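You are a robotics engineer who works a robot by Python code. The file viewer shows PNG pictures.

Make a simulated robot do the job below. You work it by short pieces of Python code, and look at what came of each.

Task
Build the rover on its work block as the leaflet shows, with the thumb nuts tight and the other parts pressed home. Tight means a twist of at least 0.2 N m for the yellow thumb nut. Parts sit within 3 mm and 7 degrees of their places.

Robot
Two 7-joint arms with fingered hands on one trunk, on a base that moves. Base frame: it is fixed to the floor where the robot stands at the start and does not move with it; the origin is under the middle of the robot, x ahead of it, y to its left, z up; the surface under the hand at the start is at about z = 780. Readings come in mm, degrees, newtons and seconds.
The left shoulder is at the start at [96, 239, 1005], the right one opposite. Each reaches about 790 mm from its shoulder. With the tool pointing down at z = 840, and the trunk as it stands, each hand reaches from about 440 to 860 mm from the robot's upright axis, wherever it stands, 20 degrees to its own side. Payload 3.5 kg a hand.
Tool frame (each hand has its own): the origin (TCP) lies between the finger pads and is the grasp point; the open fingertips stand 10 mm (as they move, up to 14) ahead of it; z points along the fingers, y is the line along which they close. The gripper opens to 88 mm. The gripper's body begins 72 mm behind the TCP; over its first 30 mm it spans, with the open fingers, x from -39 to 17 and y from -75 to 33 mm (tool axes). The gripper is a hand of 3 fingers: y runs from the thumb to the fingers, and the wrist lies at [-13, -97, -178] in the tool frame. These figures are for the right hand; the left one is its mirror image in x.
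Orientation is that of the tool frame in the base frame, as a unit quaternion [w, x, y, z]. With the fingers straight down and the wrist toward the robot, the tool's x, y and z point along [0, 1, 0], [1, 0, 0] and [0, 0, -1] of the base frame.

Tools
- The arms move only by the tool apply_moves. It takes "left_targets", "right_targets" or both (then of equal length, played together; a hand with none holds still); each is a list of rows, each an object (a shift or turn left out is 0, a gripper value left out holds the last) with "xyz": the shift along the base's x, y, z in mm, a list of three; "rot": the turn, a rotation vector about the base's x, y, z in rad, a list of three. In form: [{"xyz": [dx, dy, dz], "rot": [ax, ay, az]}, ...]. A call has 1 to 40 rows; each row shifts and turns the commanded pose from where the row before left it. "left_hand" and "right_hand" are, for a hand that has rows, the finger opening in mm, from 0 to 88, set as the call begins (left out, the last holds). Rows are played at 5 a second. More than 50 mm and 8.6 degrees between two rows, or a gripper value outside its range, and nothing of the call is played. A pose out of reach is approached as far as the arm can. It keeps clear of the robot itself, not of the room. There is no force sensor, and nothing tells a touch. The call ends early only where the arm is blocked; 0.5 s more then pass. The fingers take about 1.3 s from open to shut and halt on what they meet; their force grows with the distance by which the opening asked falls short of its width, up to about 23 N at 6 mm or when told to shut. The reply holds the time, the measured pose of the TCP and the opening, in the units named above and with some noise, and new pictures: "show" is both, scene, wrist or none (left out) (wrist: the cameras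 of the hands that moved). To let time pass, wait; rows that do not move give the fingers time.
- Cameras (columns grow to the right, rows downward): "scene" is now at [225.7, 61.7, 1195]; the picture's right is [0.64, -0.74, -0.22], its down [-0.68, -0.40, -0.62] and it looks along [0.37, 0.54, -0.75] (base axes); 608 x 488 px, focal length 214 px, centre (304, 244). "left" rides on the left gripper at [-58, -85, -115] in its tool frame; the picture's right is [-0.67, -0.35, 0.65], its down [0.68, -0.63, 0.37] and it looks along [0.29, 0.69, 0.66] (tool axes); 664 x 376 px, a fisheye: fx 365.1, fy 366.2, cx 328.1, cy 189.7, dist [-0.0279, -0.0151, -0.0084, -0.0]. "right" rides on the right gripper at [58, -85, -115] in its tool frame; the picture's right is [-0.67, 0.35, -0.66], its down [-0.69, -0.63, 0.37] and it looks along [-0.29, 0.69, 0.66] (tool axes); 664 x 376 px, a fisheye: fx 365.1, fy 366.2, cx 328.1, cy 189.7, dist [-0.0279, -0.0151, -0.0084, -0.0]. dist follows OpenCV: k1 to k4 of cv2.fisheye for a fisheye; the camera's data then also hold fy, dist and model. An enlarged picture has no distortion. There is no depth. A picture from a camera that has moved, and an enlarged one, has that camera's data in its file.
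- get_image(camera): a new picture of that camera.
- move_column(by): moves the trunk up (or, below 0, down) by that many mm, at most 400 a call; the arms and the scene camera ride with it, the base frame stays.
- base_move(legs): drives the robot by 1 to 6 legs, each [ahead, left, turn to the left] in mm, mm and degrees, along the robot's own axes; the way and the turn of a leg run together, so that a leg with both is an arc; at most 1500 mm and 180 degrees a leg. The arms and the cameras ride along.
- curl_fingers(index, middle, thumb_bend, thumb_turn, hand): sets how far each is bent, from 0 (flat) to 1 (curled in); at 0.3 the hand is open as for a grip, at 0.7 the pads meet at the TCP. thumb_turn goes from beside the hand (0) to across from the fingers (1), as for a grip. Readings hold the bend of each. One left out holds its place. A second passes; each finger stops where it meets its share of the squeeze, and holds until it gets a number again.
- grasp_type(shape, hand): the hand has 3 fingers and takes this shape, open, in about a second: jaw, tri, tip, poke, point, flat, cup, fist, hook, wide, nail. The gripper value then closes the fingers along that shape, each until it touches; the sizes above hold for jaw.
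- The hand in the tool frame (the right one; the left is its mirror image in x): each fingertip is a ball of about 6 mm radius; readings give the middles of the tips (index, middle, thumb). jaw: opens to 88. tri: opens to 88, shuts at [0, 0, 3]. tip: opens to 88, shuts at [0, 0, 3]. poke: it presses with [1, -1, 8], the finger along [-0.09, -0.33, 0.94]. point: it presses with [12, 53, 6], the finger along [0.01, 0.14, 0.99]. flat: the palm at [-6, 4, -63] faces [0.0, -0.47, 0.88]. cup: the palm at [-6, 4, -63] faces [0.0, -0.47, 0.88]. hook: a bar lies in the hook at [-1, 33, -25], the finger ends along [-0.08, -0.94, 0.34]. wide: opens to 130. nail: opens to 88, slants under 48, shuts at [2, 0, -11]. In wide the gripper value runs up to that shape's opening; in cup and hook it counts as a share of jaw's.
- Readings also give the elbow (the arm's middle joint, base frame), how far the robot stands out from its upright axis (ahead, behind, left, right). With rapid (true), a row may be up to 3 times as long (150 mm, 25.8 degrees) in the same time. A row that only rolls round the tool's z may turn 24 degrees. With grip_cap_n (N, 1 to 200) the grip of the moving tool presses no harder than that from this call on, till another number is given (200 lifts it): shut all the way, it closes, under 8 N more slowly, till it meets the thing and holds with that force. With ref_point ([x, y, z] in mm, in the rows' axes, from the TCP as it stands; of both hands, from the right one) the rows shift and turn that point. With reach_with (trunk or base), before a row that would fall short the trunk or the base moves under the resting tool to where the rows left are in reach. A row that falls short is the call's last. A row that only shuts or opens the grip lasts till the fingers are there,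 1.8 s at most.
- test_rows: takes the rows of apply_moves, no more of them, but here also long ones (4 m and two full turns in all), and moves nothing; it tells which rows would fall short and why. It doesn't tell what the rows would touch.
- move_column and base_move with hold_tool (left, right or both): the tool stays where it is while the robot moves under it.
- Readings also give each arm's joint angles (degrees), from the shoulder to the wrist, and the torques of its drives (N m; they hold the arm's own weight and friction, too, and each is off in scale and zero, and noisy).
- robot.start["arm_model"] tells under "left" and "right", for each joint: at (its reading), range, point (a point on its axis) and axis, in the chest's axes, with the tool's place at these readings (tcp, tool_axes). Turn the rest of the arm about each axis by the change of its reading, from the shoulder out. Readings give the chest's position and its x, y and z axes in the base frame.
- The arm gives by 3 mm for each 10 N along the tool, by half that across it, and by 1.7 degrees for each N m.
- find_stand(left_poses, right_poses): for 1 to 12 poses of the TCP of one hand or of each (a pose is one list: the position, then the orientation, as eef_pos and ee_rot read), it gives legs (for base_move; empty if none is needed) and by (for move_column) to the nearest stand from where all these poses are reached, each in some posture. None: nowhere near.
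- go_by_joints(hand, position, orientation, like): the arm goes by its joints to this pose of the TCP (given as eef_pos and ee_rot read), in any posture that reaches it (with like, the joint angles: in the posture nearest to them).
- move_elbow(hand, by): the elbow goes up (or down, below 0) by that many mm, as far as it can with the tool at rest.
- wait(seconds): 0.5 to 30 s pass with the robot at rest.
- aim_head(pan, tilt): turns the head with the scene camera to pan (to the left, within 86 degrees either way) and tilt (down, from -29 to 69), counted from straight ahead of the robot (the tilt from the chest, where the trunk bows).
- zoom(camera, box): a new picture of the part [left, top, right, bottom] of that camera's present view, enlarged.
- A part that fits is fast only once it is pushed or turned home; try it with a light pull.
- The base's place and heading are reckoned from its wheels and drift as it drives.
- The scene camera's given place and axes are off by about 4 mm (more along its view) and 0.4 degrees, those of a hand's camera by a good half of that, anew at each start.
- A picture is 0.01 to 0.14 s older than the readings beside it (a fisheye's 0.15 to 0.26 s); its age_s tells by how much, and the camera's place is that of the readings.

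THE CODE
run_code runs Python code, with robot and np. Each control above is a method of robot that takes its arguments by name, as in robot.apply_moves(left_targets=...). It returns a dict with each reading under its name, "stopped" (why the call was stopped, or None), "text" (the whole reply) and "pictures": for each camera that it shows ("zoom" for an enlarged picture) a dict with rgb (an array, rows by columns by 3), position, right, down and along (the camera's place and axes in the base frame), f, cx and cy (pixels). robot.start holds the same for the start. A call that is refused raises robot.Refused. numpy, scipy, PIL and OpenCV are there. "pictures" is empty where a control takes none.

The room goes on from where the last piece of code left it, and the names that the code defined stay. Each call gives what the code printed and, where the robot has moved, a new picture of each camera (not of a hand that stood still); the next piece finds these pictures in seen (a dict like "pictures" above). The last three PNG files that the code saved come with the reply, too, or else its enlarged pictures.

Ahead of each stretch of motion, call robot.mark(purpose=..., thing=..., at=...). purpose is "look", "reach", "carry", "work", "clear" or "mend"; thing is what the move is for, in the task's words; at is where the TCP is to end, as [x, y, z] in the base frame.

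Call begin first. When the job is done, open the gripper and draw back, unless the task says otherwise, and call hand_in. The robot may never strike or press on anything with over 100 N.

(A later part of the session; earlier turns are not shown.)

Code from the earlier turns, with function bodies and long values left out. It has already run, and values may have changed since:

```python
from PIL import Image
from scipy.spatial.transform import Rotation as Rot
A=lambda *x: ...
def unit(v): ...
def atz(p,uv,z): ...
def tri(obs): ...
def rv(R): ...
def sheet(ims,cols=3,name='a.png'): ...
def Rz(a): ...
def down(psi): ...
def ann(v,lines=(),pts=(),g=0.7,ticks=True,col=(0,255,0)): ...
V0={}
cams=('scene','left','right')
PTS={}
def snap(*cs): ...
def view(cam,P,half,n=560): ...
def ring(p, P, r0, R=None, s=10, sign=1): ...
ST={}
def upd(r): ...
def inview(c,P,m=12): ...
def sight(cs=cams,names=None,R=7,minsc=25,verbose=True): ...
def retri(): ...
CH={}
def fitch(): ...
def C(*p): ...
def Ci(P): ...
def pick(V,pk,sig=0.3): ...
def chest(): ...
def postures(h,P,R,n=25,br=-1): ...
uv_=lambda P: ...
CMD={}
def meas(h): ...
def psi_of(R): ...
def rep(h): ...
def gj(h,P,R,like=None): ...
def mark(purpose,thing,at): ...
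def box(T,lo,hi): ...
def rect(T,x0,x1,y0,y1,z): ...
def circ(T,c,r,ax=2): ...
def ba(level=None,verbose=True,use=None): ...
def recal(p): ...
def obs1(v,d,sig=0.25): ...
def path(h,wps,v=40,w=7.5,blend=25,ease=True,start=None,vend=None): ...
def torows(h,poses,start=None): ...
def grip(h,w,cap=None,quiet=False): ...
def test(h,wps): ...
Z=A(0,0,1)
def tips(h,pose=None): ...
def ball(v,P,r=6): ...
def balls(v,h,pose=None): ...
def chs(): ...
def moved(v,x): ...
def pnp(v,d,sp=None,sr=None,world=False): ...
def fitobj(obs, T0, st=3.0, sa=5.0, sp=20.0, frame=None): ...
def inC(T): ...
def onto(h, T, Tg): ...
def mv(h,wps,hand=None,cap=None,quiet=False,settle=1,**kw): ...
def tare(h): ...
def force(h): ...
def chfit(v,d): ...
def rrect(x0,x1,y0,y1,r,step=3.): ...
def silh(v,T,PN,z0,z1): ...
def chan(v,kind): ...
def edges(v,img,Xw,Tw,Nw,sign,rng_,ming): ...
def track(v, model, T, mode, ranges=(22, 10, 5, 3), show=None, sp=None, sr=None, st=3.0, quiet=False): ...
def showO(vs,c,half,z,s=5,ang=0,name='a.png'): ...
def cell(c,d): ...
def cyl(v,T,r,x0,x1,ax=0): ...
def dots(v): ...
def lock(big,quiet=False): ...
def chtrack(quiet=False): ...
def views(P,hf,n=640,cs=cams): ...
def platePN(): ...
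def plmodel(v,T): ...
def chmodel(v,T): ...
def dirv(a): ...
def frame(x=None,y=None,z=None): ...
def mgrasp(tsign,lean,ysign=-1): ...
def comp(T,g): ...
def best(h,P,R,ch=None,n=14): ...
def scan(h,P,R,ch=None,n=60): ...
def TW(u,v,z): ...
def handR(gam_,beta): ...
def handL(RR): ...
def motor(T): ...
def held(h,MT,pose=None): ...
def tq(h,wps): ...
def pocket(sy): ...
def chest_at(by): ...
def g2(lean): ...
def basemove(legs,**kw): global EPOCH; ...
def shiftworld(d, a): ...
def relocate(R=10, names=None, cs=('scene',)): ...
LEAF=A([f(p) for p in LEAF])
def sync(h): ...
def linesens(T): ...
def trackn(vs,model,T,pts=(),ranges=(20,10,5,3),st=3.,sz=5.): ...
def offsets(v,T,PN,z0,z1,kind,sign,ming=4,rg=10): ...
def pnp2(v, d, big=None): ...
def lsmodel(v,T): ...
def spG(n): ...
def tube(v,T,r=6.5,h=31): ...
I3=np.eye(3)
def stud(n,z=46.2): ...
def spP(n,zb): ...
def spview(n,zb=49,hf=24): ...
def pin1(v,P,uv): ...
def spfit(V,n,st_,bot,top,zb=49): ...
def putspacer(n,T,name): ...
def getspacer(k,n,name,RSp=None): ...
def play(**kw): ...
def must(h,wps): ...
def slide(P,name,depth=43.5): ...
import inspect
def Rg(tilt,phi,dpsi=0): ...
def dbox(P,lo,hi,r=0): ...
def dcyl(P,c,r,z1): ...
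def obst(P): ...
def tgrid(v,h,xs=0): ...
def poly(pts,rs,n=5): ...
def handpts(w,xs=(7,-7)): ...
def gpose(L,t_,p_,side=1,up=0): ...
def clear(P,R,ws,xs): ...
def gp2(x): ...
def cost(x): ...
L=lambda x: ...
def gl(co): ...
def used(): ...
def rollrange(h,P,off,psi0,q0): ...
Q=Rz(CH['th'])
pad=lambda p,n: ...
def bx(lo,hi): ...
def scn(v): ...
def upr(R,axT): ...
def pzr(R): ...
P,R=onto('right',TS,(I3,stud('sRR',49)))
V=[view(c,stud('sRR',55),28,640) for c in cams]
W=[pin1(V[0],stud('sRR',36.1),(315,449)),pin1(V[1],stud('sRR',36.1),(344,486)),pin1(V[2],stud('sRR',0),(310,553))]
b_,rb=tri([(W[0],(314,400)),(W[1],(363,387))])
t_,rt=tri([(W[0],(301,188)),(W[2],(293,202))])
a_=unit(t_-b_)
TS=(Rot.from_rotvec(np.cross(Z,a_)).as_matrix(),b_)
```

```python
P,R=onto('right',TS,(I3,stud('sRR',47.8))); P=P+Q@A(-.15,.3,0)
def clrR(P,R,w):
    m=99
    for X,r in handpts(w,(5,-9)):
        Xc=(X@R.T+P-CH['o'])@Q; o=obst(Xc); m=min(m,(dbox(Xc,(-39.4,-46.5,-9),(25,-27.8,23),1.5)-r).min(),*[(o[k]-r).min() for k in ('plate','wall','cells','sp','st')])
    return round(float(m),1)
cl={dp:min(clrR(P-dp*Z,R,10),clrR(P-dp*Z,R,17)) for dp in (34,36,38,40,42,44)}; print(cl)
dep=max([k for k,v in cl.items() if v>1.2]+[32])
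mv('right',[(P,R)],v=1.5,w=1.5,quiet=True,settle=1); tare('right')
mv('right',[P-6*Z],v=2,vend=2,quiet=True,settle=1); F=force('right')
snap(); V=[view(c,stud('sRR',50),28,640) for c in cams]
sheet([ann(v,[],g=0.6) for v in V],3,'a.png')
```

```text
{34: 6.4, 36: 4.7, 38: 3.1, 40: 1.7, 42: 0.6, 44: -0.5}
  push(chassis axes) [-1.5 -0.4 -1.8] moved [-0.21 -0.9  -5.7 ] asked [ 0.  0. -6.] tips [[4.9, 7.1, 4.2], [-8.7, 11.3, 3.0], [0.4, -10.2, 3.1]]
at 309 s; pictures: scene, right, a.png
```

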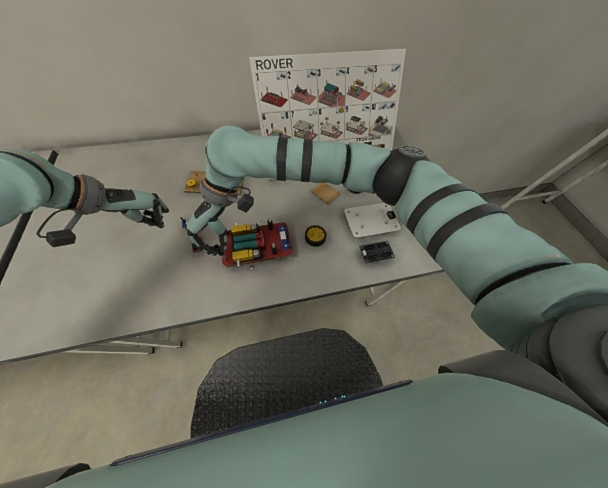

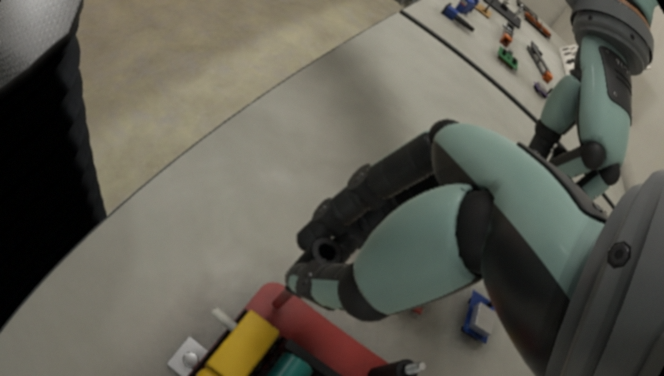

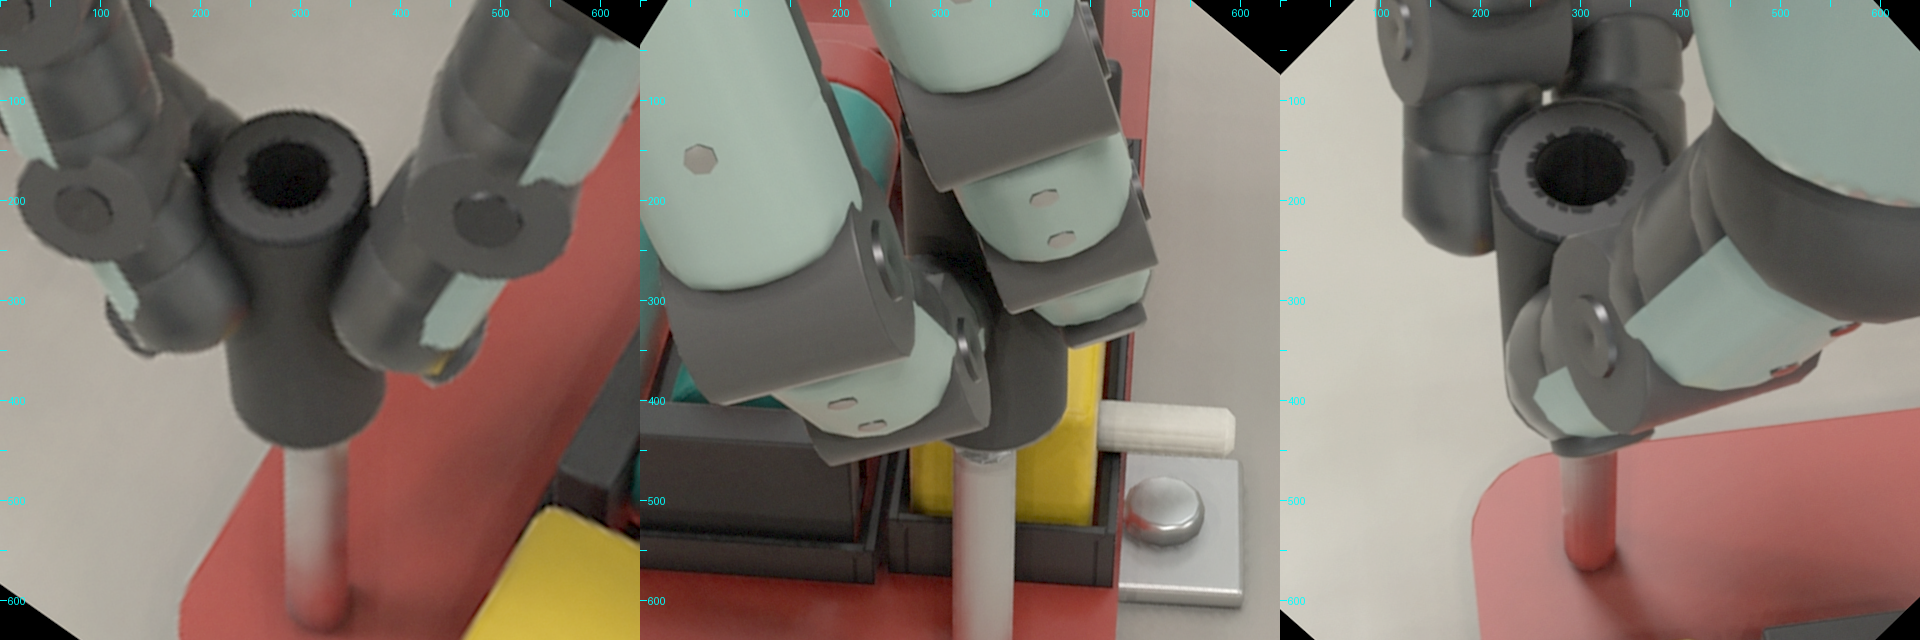

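```python
Pd=P-41*Z+Q@A(.8,0,0)
mv('right',[P-14*Z+Q@A(.6,0,0),Pd],v=9,vend=3,quiet=True,settle=0,blend=2); force('right')
mark('clear','spacer',P+20*Z); grip('right',19,quiet=True); mv('right',[P+20*Z],quiet=True,settle=1,vend=20)
snap(); chtrack(); Q=Rz(CH['th']); th=CH['th']
V=[view('scene',C(10,0,20),100,900),view('left',C(-40,0,20),75,900)]
sheet([ann(v,[],g=0.6) for v in V],2,'a.png')
v1=view('scene',np.mean([PTS['deck_'+k] for k in 'abcd'],0),95,900)
sheet([ann(v1,[],pts=[PTS['deck_'+k] for k in 'abcd'],g=0.8)],1,'b.png'); print({k:PTS[k] for k in PTS if k.startswith(('deck','brd','nut'))}); print(V0.keys(),LEAF if not isinstance(LEAF,dict) else LEAF.keys())
```

```text
push(chassis axes) [ 0.2 -0.6 -0.4] moved [  1.5   -0.92 -41.54] asked [  0.8   0.  -41. ] tips [[4.9, 7.1, 4.2], [-8.7, 11.3, 3.0], [0.4, -10.2, 3.1]]
chassis shift [-0.01 -0.25 -0.  ] 0.21 75
{'deck_a': array([484.94, 264.82, 794.65]), 'deck_b': array([415.76, 239.32, 794.51]), 'deck_c': array([444.28, 375.23, 794.59]), 'deck_d': array([375.1 , 349.73, 794.47]), 'brd_a': array([358.27, 267.73, 796.2 ]), 'brd_b': array([319.53, 253.17, 796.21]), 'brd_c': array([332.54, 336.32, 796.24]), 'brd_d': array([293.78, 321.75, 796.21]), 'nut1': array([469.5 , 856.53, 801.92]), 'nut2': array([477.54, 815.91, 801.92]), 'nut3': array([480.14, 775.25, 801.9 ]), 'nut4': array([483.01, 731.29, 801.76])}
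dict_keys([('holder', 'scene'), ('holder', 'left'), ('holder', 'right'), ('motor1', 'scene'), ('motor1', 'left'), ('motor1', 'right'), ('us', 'scene'), ('us', 'left'), ('us', 'right'), ('line', 'scene'), ('line', 'left'), ('line', 'right'), ('motor2', 'scene'), ('motor2', 'left'), ('motor2', 'right'), ('cells', 'scene'), ('cells', 'left'), ('cells', 'right'), ('wheel1', 'scene'), ('wheel1', 'left'), ('wheel1', 'right'), ('wheel2', 'scene'), ('wheel2', 'left')]) [[ 531.97  623.79  795.86]
 [ 676.06  236.04  787.61]
 [ 815.63  287.61 1048.36]
 [ 669.15  675.92 1050.7 ]]
at 320 s; pictures: scene, right, a.png, b.png
```

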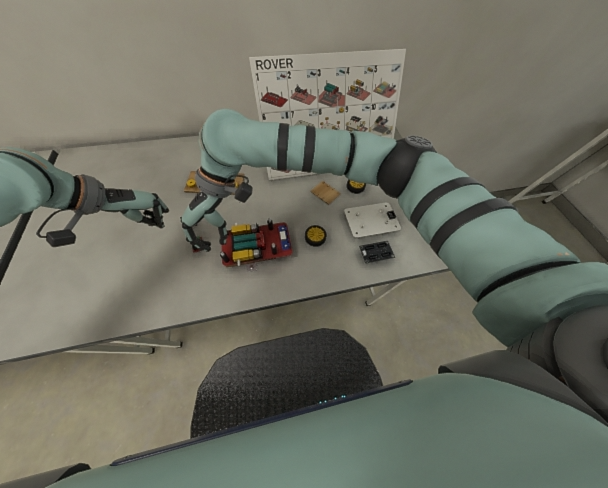

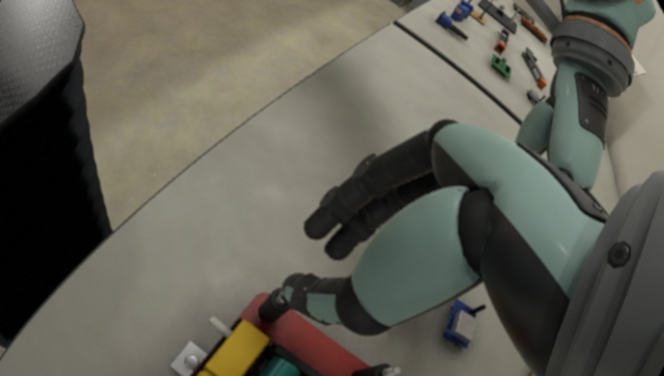

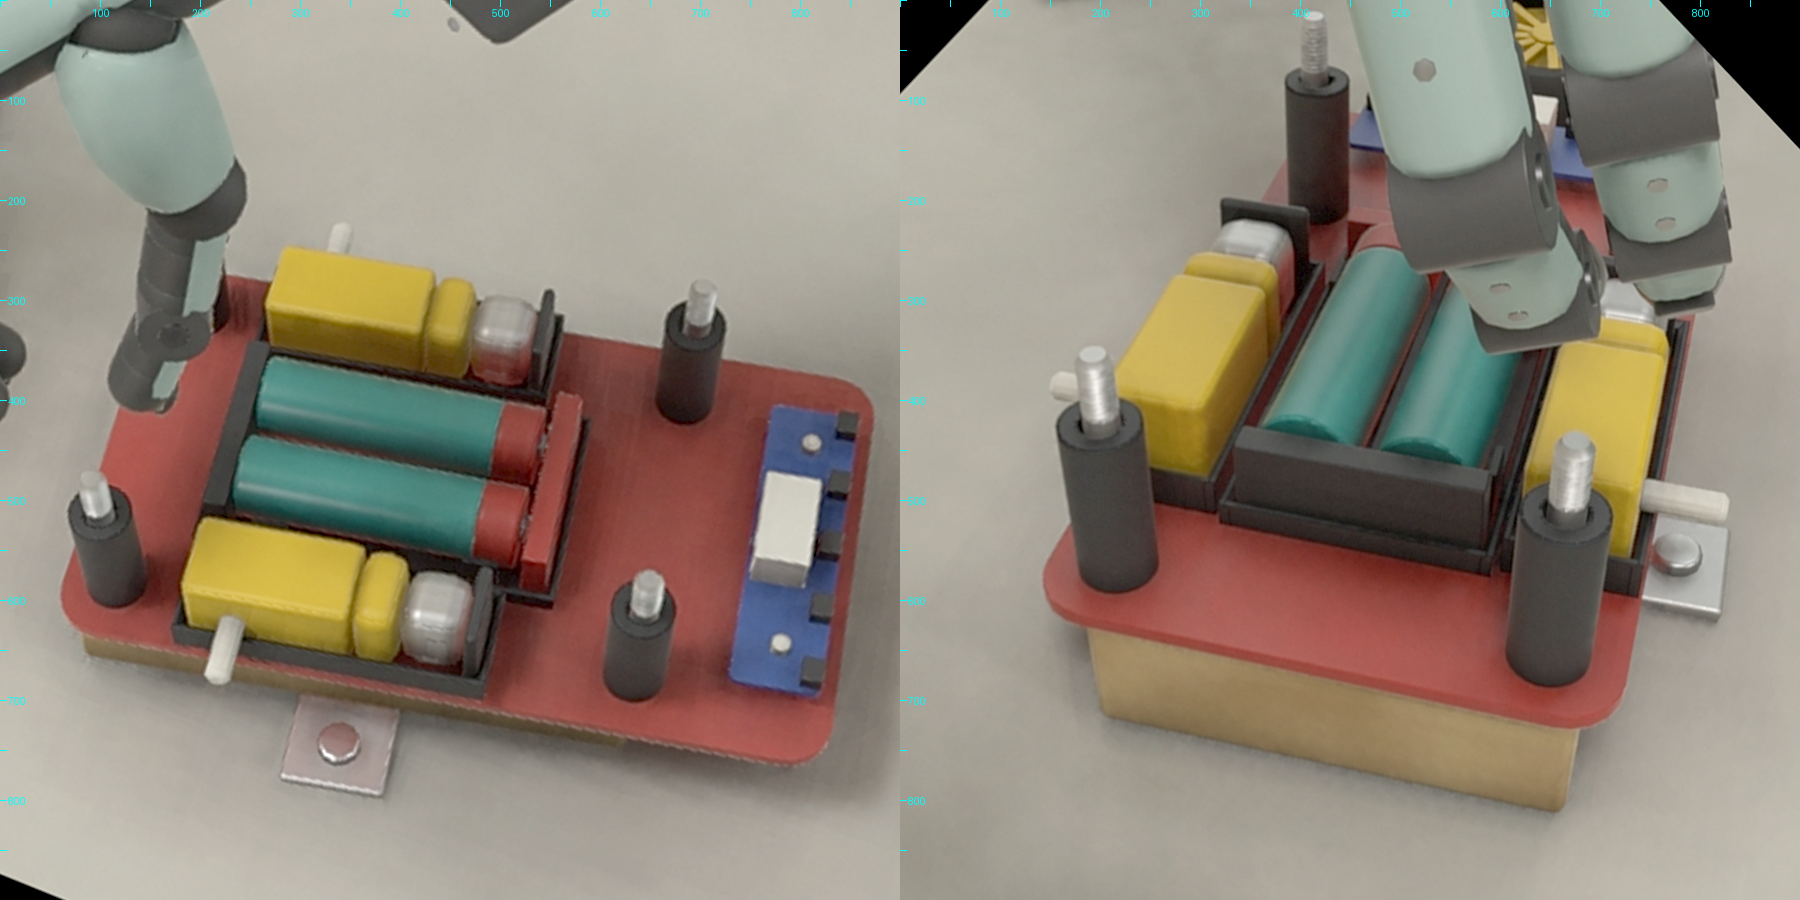

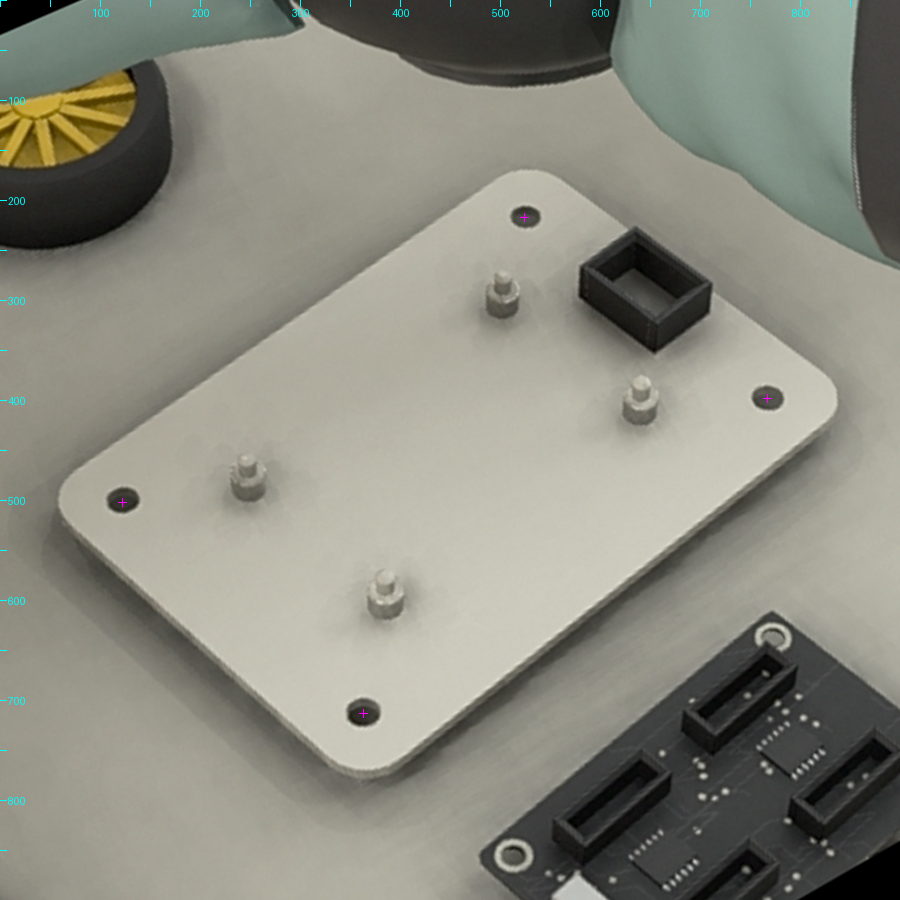

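```python
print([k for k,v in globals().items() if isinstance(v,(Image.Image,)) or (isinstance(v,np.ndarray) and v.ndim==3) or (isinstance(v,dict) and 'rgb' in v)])
import os; print(os.listdir('.'))
def lf(a,b): return LEAF[3]+a*(LEAF[2]-LEAF[3])+b*(LEAF[0]-LEAF[3])
ims=[ann(view('scene',lf(a_,b_),50,640),[],g=1) for a_,b_ in ((.3,.53),(.5,.53),(.7,.53),(.9,.53),(.1,.82),(.3,.82))]
sheet(ims,3,'a.png')
```

```text
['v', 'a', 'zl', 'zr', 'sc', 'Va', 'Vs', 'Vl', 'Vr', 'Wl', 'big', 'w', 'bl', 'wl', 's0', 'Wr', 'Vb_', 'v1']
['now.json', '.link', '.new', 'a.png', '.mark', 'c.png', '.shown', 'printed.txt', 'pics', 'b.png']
at 324 s; pictures: a.png
```

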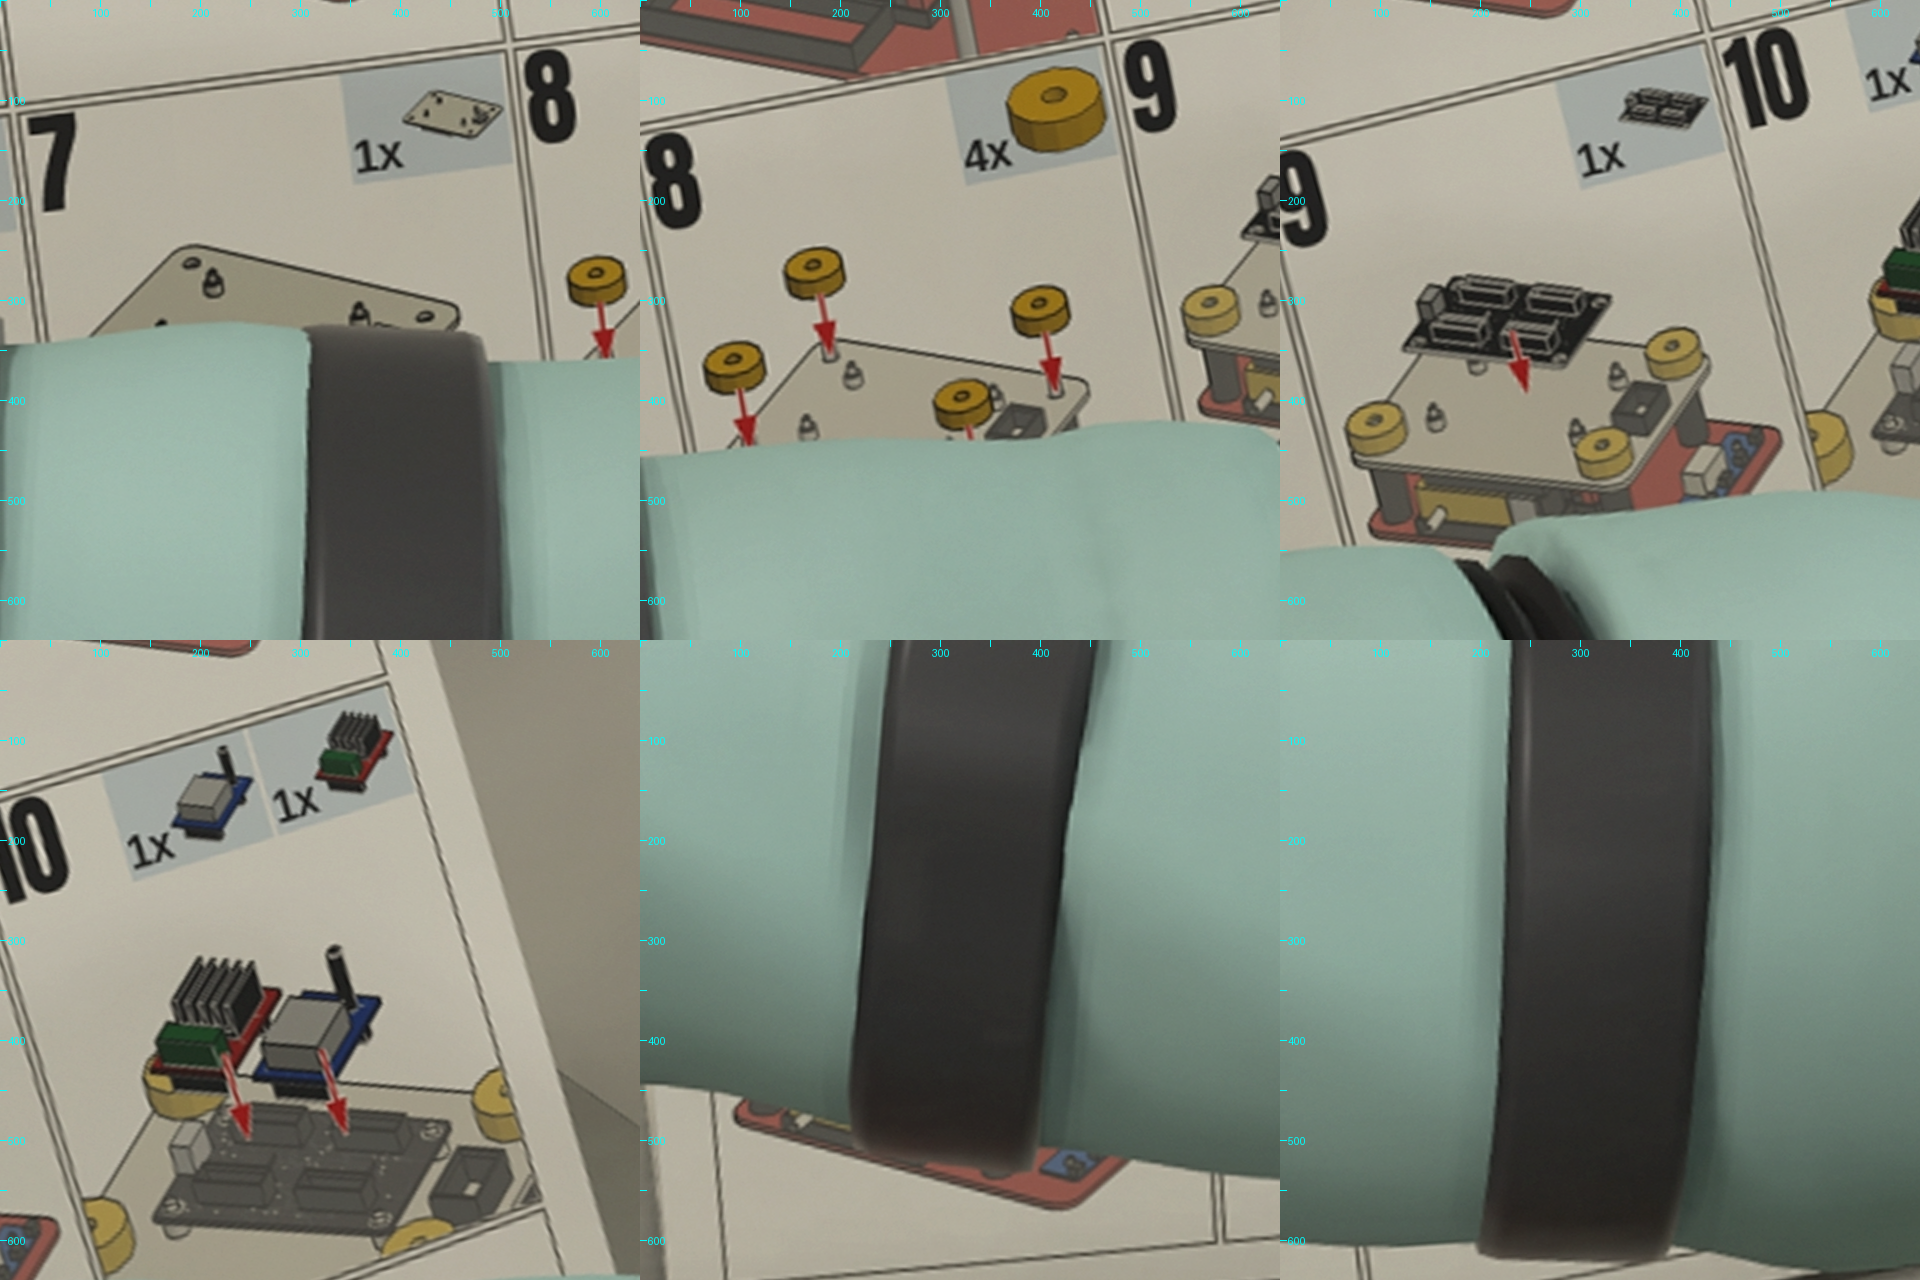

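```python
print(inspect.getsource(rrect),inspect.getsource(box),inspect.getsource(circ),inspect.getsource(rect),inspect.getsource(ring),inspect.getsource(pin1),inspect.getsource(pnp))
H=A([PTS['deck_'+k] for k in 'abcd']); dx=(H[0]+H[1]-H[2]-H[3])/2; DK=(Rz(np.degrees(np.arctan2(dx[1],dx[0]))),H.mean(0)); print(np.degrees(np.arctan2(dx[1],dx[0])),DK[1])
dk=lambda P,T=None:(A(P)-(T or DK)[1])@(T or DK)[0]
print(dk(H))
z0=DK[1][2]
for nm,u in dict(pinFL=(502,307),pinFR=(640,414),pinRL=(248,490),pinRR=(385,606),sockR=(656,351),sockL=(581,296),sockF=(711,308),eL=(290,326),eR=(620,587),eRear=(200,647),eF=(760,327)).items(): print(nm,dk(atz(v1,u,z0)))
def dklines(T,hx=70.7,hy=49.8):
    R,t=T; r=11; o=[]
    for k,(sx,sy) in enumerate(((1,1),(-1,1),(-1,-1),(1,-1))):
        o+=[t+R@A(sx*(hx-r)+r*np.cos(a),sy*(hy-r)+r*np.sin(a),0) for a in np.linspace(k,k+1,6)*np.pi/2]
    return [o+o[:1]]+sum([circ(T,(sx*58.7,sy*36.7,0),3.6) for sx in(1,-1) for sy in (1,-1)],[])
sheet([ann(v1,dklines(DK),g=.8)],1)
Pg=DK[1]+DK[0]@A(3,0,0); Rg_=down(np.degrees(rv(DK[0])[2])+90)
print(tq('right',[(Pg+70*Z,Rg_),Pg,Pg+90*Z,C(0,0,65),C(0,0,30)]))
```

```text
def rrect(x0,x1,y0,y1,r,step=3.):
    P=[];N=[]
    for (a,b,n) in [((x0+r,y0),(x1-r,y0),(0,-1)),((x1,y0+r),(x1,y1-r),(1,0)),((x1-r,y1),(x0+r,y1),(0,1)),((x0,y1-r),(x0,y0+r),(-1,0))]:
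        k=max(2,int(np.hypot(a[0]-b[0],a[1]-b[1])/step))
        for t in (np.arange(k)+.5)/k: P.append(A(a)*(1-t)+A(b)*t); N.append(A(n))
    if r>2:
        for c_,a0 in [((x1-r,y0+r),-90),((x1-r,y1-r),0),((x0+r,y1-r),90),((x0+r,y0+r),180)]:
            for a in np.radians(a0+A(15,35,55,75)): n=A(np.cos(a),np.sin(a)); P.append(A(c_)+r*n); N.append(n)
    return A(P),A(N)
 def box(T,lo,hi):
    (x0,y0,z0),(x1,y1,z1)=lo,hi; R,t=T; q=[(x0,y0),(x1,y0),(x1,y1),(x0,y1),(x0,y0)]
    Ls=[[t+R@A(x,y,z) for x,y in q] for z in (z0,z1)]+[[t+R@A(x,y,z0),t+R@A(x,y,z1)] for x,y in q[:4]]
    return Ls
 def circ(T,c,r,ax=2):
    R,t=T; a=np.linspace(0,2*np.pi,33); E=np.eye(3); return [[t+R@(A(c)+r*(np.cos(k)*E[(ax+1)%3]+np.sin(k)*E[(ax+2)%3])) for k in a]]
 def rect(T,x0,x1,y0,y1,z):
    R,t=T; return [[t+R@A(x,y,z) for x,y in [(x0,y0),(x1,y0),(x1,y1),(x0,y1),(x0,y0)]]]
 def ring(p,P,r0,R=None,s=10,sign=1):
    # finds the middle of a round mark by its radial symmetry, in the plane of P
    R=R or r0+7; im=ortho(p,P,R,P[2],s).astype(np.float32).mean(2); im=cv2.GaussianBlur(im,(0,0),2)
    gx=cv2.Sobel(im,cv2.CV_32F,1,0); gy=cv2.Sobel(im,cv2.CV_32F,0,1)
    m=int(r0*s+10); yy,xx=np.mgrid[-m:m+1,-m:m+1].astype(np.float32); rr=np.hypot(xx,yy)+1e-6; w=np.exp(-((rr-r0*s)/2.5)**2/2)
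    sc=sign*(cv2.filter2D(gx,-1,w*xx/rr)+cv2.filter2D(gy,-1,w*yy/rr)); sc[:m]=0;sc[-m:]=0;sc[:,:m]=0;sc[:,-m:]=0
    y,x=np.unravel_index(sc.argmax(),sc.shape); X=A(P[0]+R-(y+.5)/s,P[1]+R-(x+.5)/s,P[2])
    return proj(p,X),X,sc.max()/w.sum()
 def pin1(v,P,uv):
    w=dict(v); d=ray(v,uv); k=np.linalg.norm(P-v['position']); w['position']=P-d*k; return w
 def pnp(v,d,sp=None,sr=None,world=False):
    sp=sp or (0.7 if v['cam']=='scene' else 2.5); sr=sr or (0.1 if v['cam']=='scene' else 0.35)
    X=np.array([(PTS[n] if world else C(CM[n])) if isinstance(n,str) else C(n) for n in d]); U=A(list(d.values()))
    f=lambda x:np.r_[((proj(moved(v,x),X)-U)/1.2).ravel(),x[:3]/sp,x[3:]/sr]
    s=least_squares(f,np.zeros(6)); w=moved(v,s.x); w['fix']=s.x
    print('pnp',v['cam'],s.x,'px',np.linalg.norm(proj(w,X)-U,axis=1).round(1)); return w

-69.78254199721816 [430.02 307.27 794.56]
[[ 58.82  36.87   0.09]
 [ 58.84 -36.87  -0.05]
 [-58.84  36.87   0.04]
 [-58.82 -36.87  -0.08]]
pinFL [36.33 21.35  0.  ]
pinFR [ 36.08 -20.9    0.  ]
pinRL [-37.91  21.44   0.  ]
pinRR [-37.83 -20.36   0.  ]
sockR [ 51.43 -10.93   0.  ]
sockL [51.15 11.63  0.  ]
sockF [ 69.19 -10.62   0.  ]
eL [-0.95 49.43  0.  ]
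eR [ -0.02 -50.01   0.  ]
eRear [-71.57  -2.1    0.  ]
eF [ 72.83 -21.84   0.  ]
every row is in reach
at 326 s; pictures: scene, a.png
```

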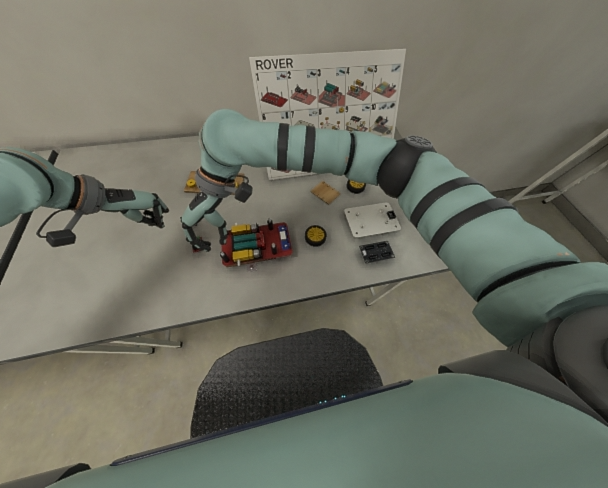

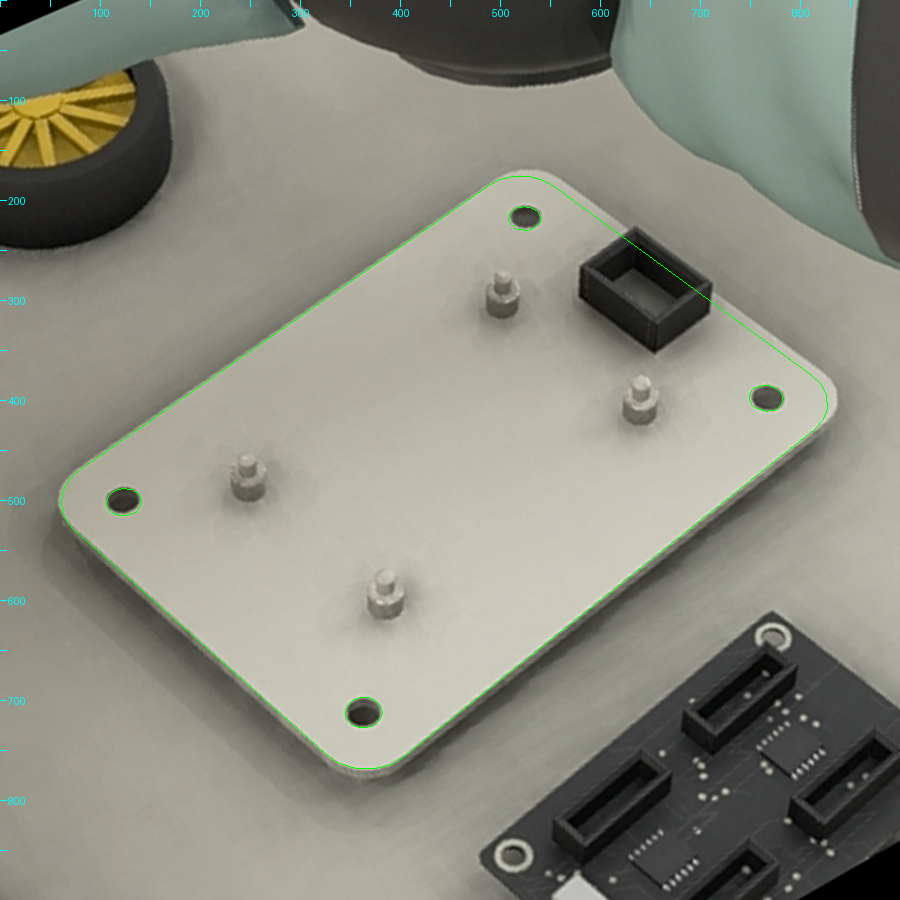

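```python
def dklines(T,x0=-70.8,x1=73,hy=49.8):
    R,t=T; r=11; o=[]
    for k,(cx_,sy) in enumerate(((x1-r,1),(x0+r,1),(x0+r,-1),(x1-r,-1))):
        o+=[t+R@A(cx_+r*np.cos(a),sy*(hy-r)+r*np.sin(a),0) for a in np.linspace(k,k+1,6)*np.pi/2]
    return [o+o[:1]]+sum([circ(T,(sx*58.8,sy*36.8,0),3.4) for sx in(1,-1) for sy in (1,-1)],[])
Pg=DK[1]+DK[0]@A(2,0,0)
mark('reach','deck',Pg)
upd(robot.grasp_type(shape='wide',hand='right'))
P0,R0=CMD['right']
wps=[(C(60,-10,110),Rot.from_rotvec(.45*rv(Rg_@R0.T)).as_matrix()@R0),(Pg+75*Z,Rg_),Pg+22*Z]; must('right',wps)
mv('right',wps,hand=113,cap=200,settle=2,vend=6); print(ST['right_fingertips'])
snap(); V=[view('scene',Pg,95,800),view('right',Pg,95,800)]
sheet([ann(v,dklines(DK)+[(l,(255,0,255)) for l in balls(v,'right')],g=0.8) for v in V],2,'a.png')
```

```text
right t 332.7 at [430.8 305.1 817.9] err [ 0.09 -0.3   1.34] rot [ 0.12 -0.23  0.4 ] w 112.1 q [ 54  87 -69 127  50 -60  93] elb [ 252.   11. 1117.] trunk -198.0
[[5.5, 62.3, -5.5], [-8.4, 62.0, -3.7], [0.2, -63.0, -6.5]]
at 335 s; pictures: scene, right, a.png
```

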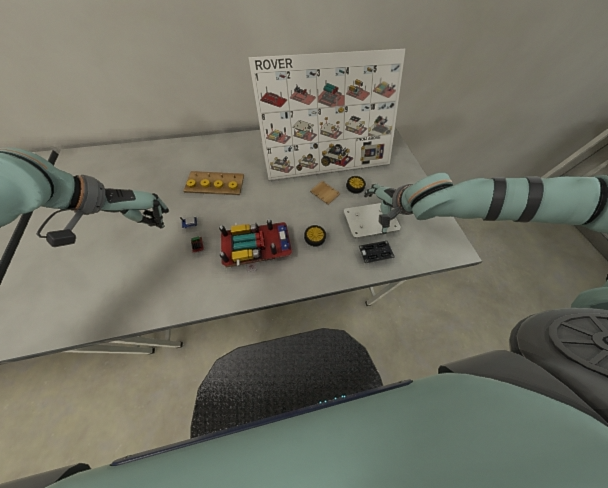

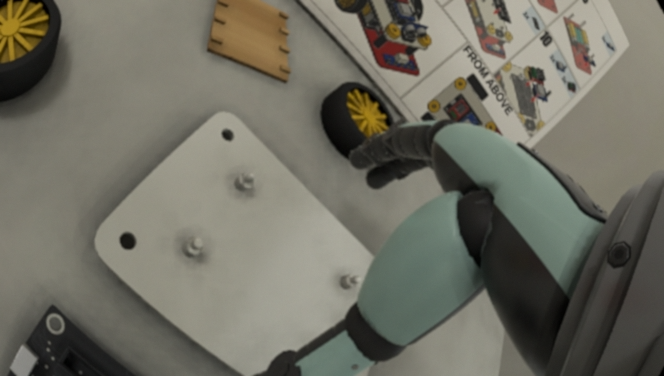

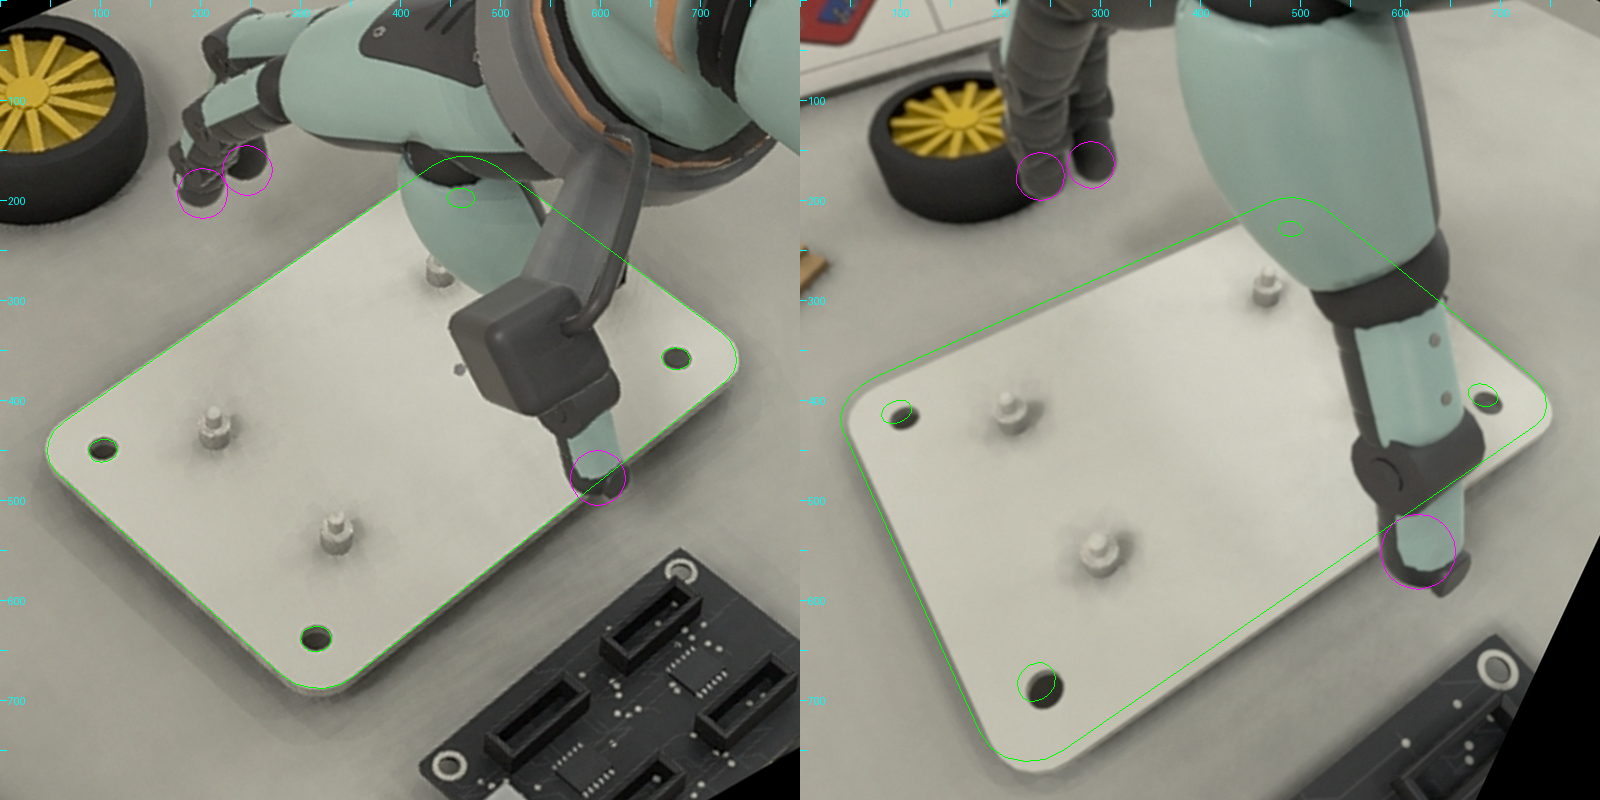

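```python
Pg2=A(Pg[0],Pg[1],789.0)
tare('right'); mv('right',[Pg2],v=10,vend=3,quiet=True,settle=0); force('right')
grip('right',88,cap=16); force('right')
snap(); V=[view('scene',Pg,95,800),view('right',Pg,95,800)]
sheet([ann(v,dklines(DK)+[(l,(255,0,255)) for l in balls(v,'right')],g=0.8) for v in V],2,'a.png')
```

```text
push(chassis axes) [ 0.1  0.1 -1. ] moved [ -1.06  -0.09 -26.81] asked [  0.     0.   -27.56] tips [[5.5, 62.3, -5.5], [-8.4, 62.0, -3.7], [0.2, -63.0, -6.5]]
right t 339.4 at [431.3 304.3 788.7] err [ 0.59 -1.1  -0.3 ] rot [ 0.12 -0.23  0.4 ] w 100.8 q [ 51  84 -69 124  45 -59  94] elb [ 253.   14. 1096.] trunk -198.0
  push(chassis axes) [ 0.1  1.  -1.7] moved [ -1.2   -0.53 -26.81] asked [  0.     0.   -27.56] tips [[4.5, 54.3, -0.9], [-8.9, 55.5, -1.7], [0.1, -53.4, -1.2]]
at 341 s; pictures: scene, right, a.png
```

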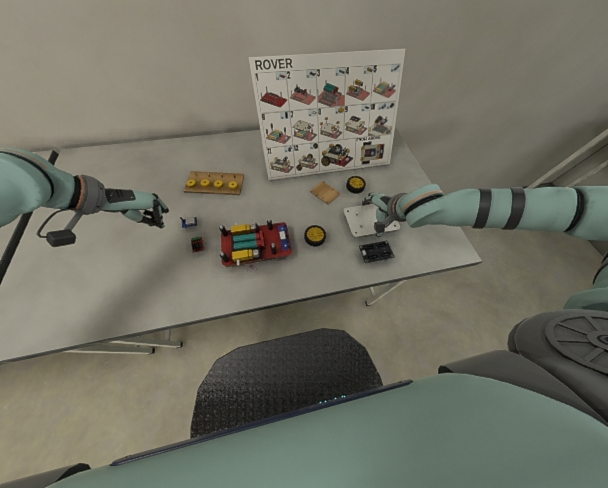

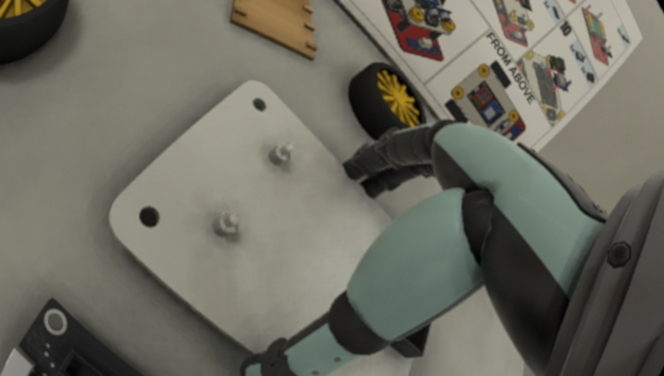

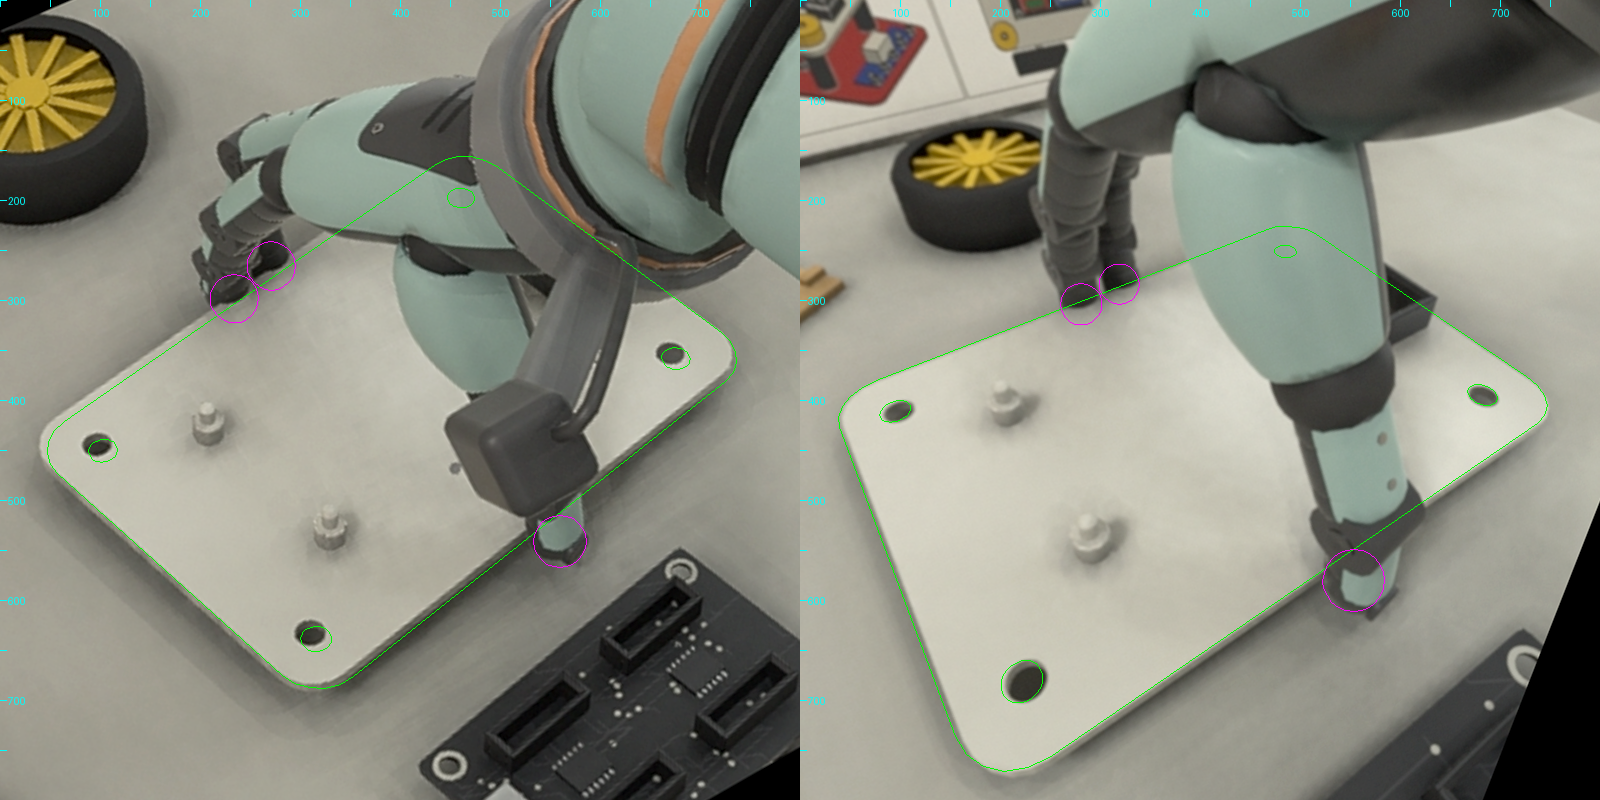

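```python
DKg=(DK[0],DK[1]+DK[0]@A(0,1.8,0))
P,R=onto('right',DKg,(Q,C(0,0,54)))
wps=[Pg2+45*Z,(Pg2+88*Z+Q@A(-60,0,0),R),P+22*Z+Q@A(60,0,0),P+20*Z,P]; must('right',wps)
mark('carry','deck',P-20*Z)
p=path('right',[Pg2+8*Z],v=4,ease=False); p+=path('right',wps,start=p[-1],v=36,vend=4,blend=20)
play(right=p+[p[-1]]*2); print(ST['right_fingertips']); STAGE=7
snap(); V=[view(c,C(0,0,40),100,900) for c in cams]
def studs(v): return sum([cyl(v,(I3,stud(n,0)),2.9,31.5,46.2,2)+tube(v,(I3,stud(n,0)),6.9,31.5) for n in ('sRL','sRR','sFL','sFR')],[])
sheet([ann(v,dklines((Q,C(0,0,54)))+[(l,(255,255,0)) for l in studs(v)],g=0.8) for v in V[:2]],2,'a.png')
sheet([ann(v,dklines((Q,C(0,0,54)))+[(l,(255,255,0)) for l in studs(v)],g=0.8) for v in V[2:]],2,'b.png')
```

```text
right t 348.4 at [288.1 623.7 858.3] err [-0.5  -0.58 -1.16] rot [ 0.09 -0.07  0.38] w 88.0 q [  86   25  -80  113   80 -118  145] elb [ 340.  328. 1066.] trunk -198.0
[[5.0, 49.9, 1.6], [-8.6, 49.7, 2.6], [0.5, -49.8, 1.3]]
at 352 s; pictures: scene, right, a.png, b.png
```

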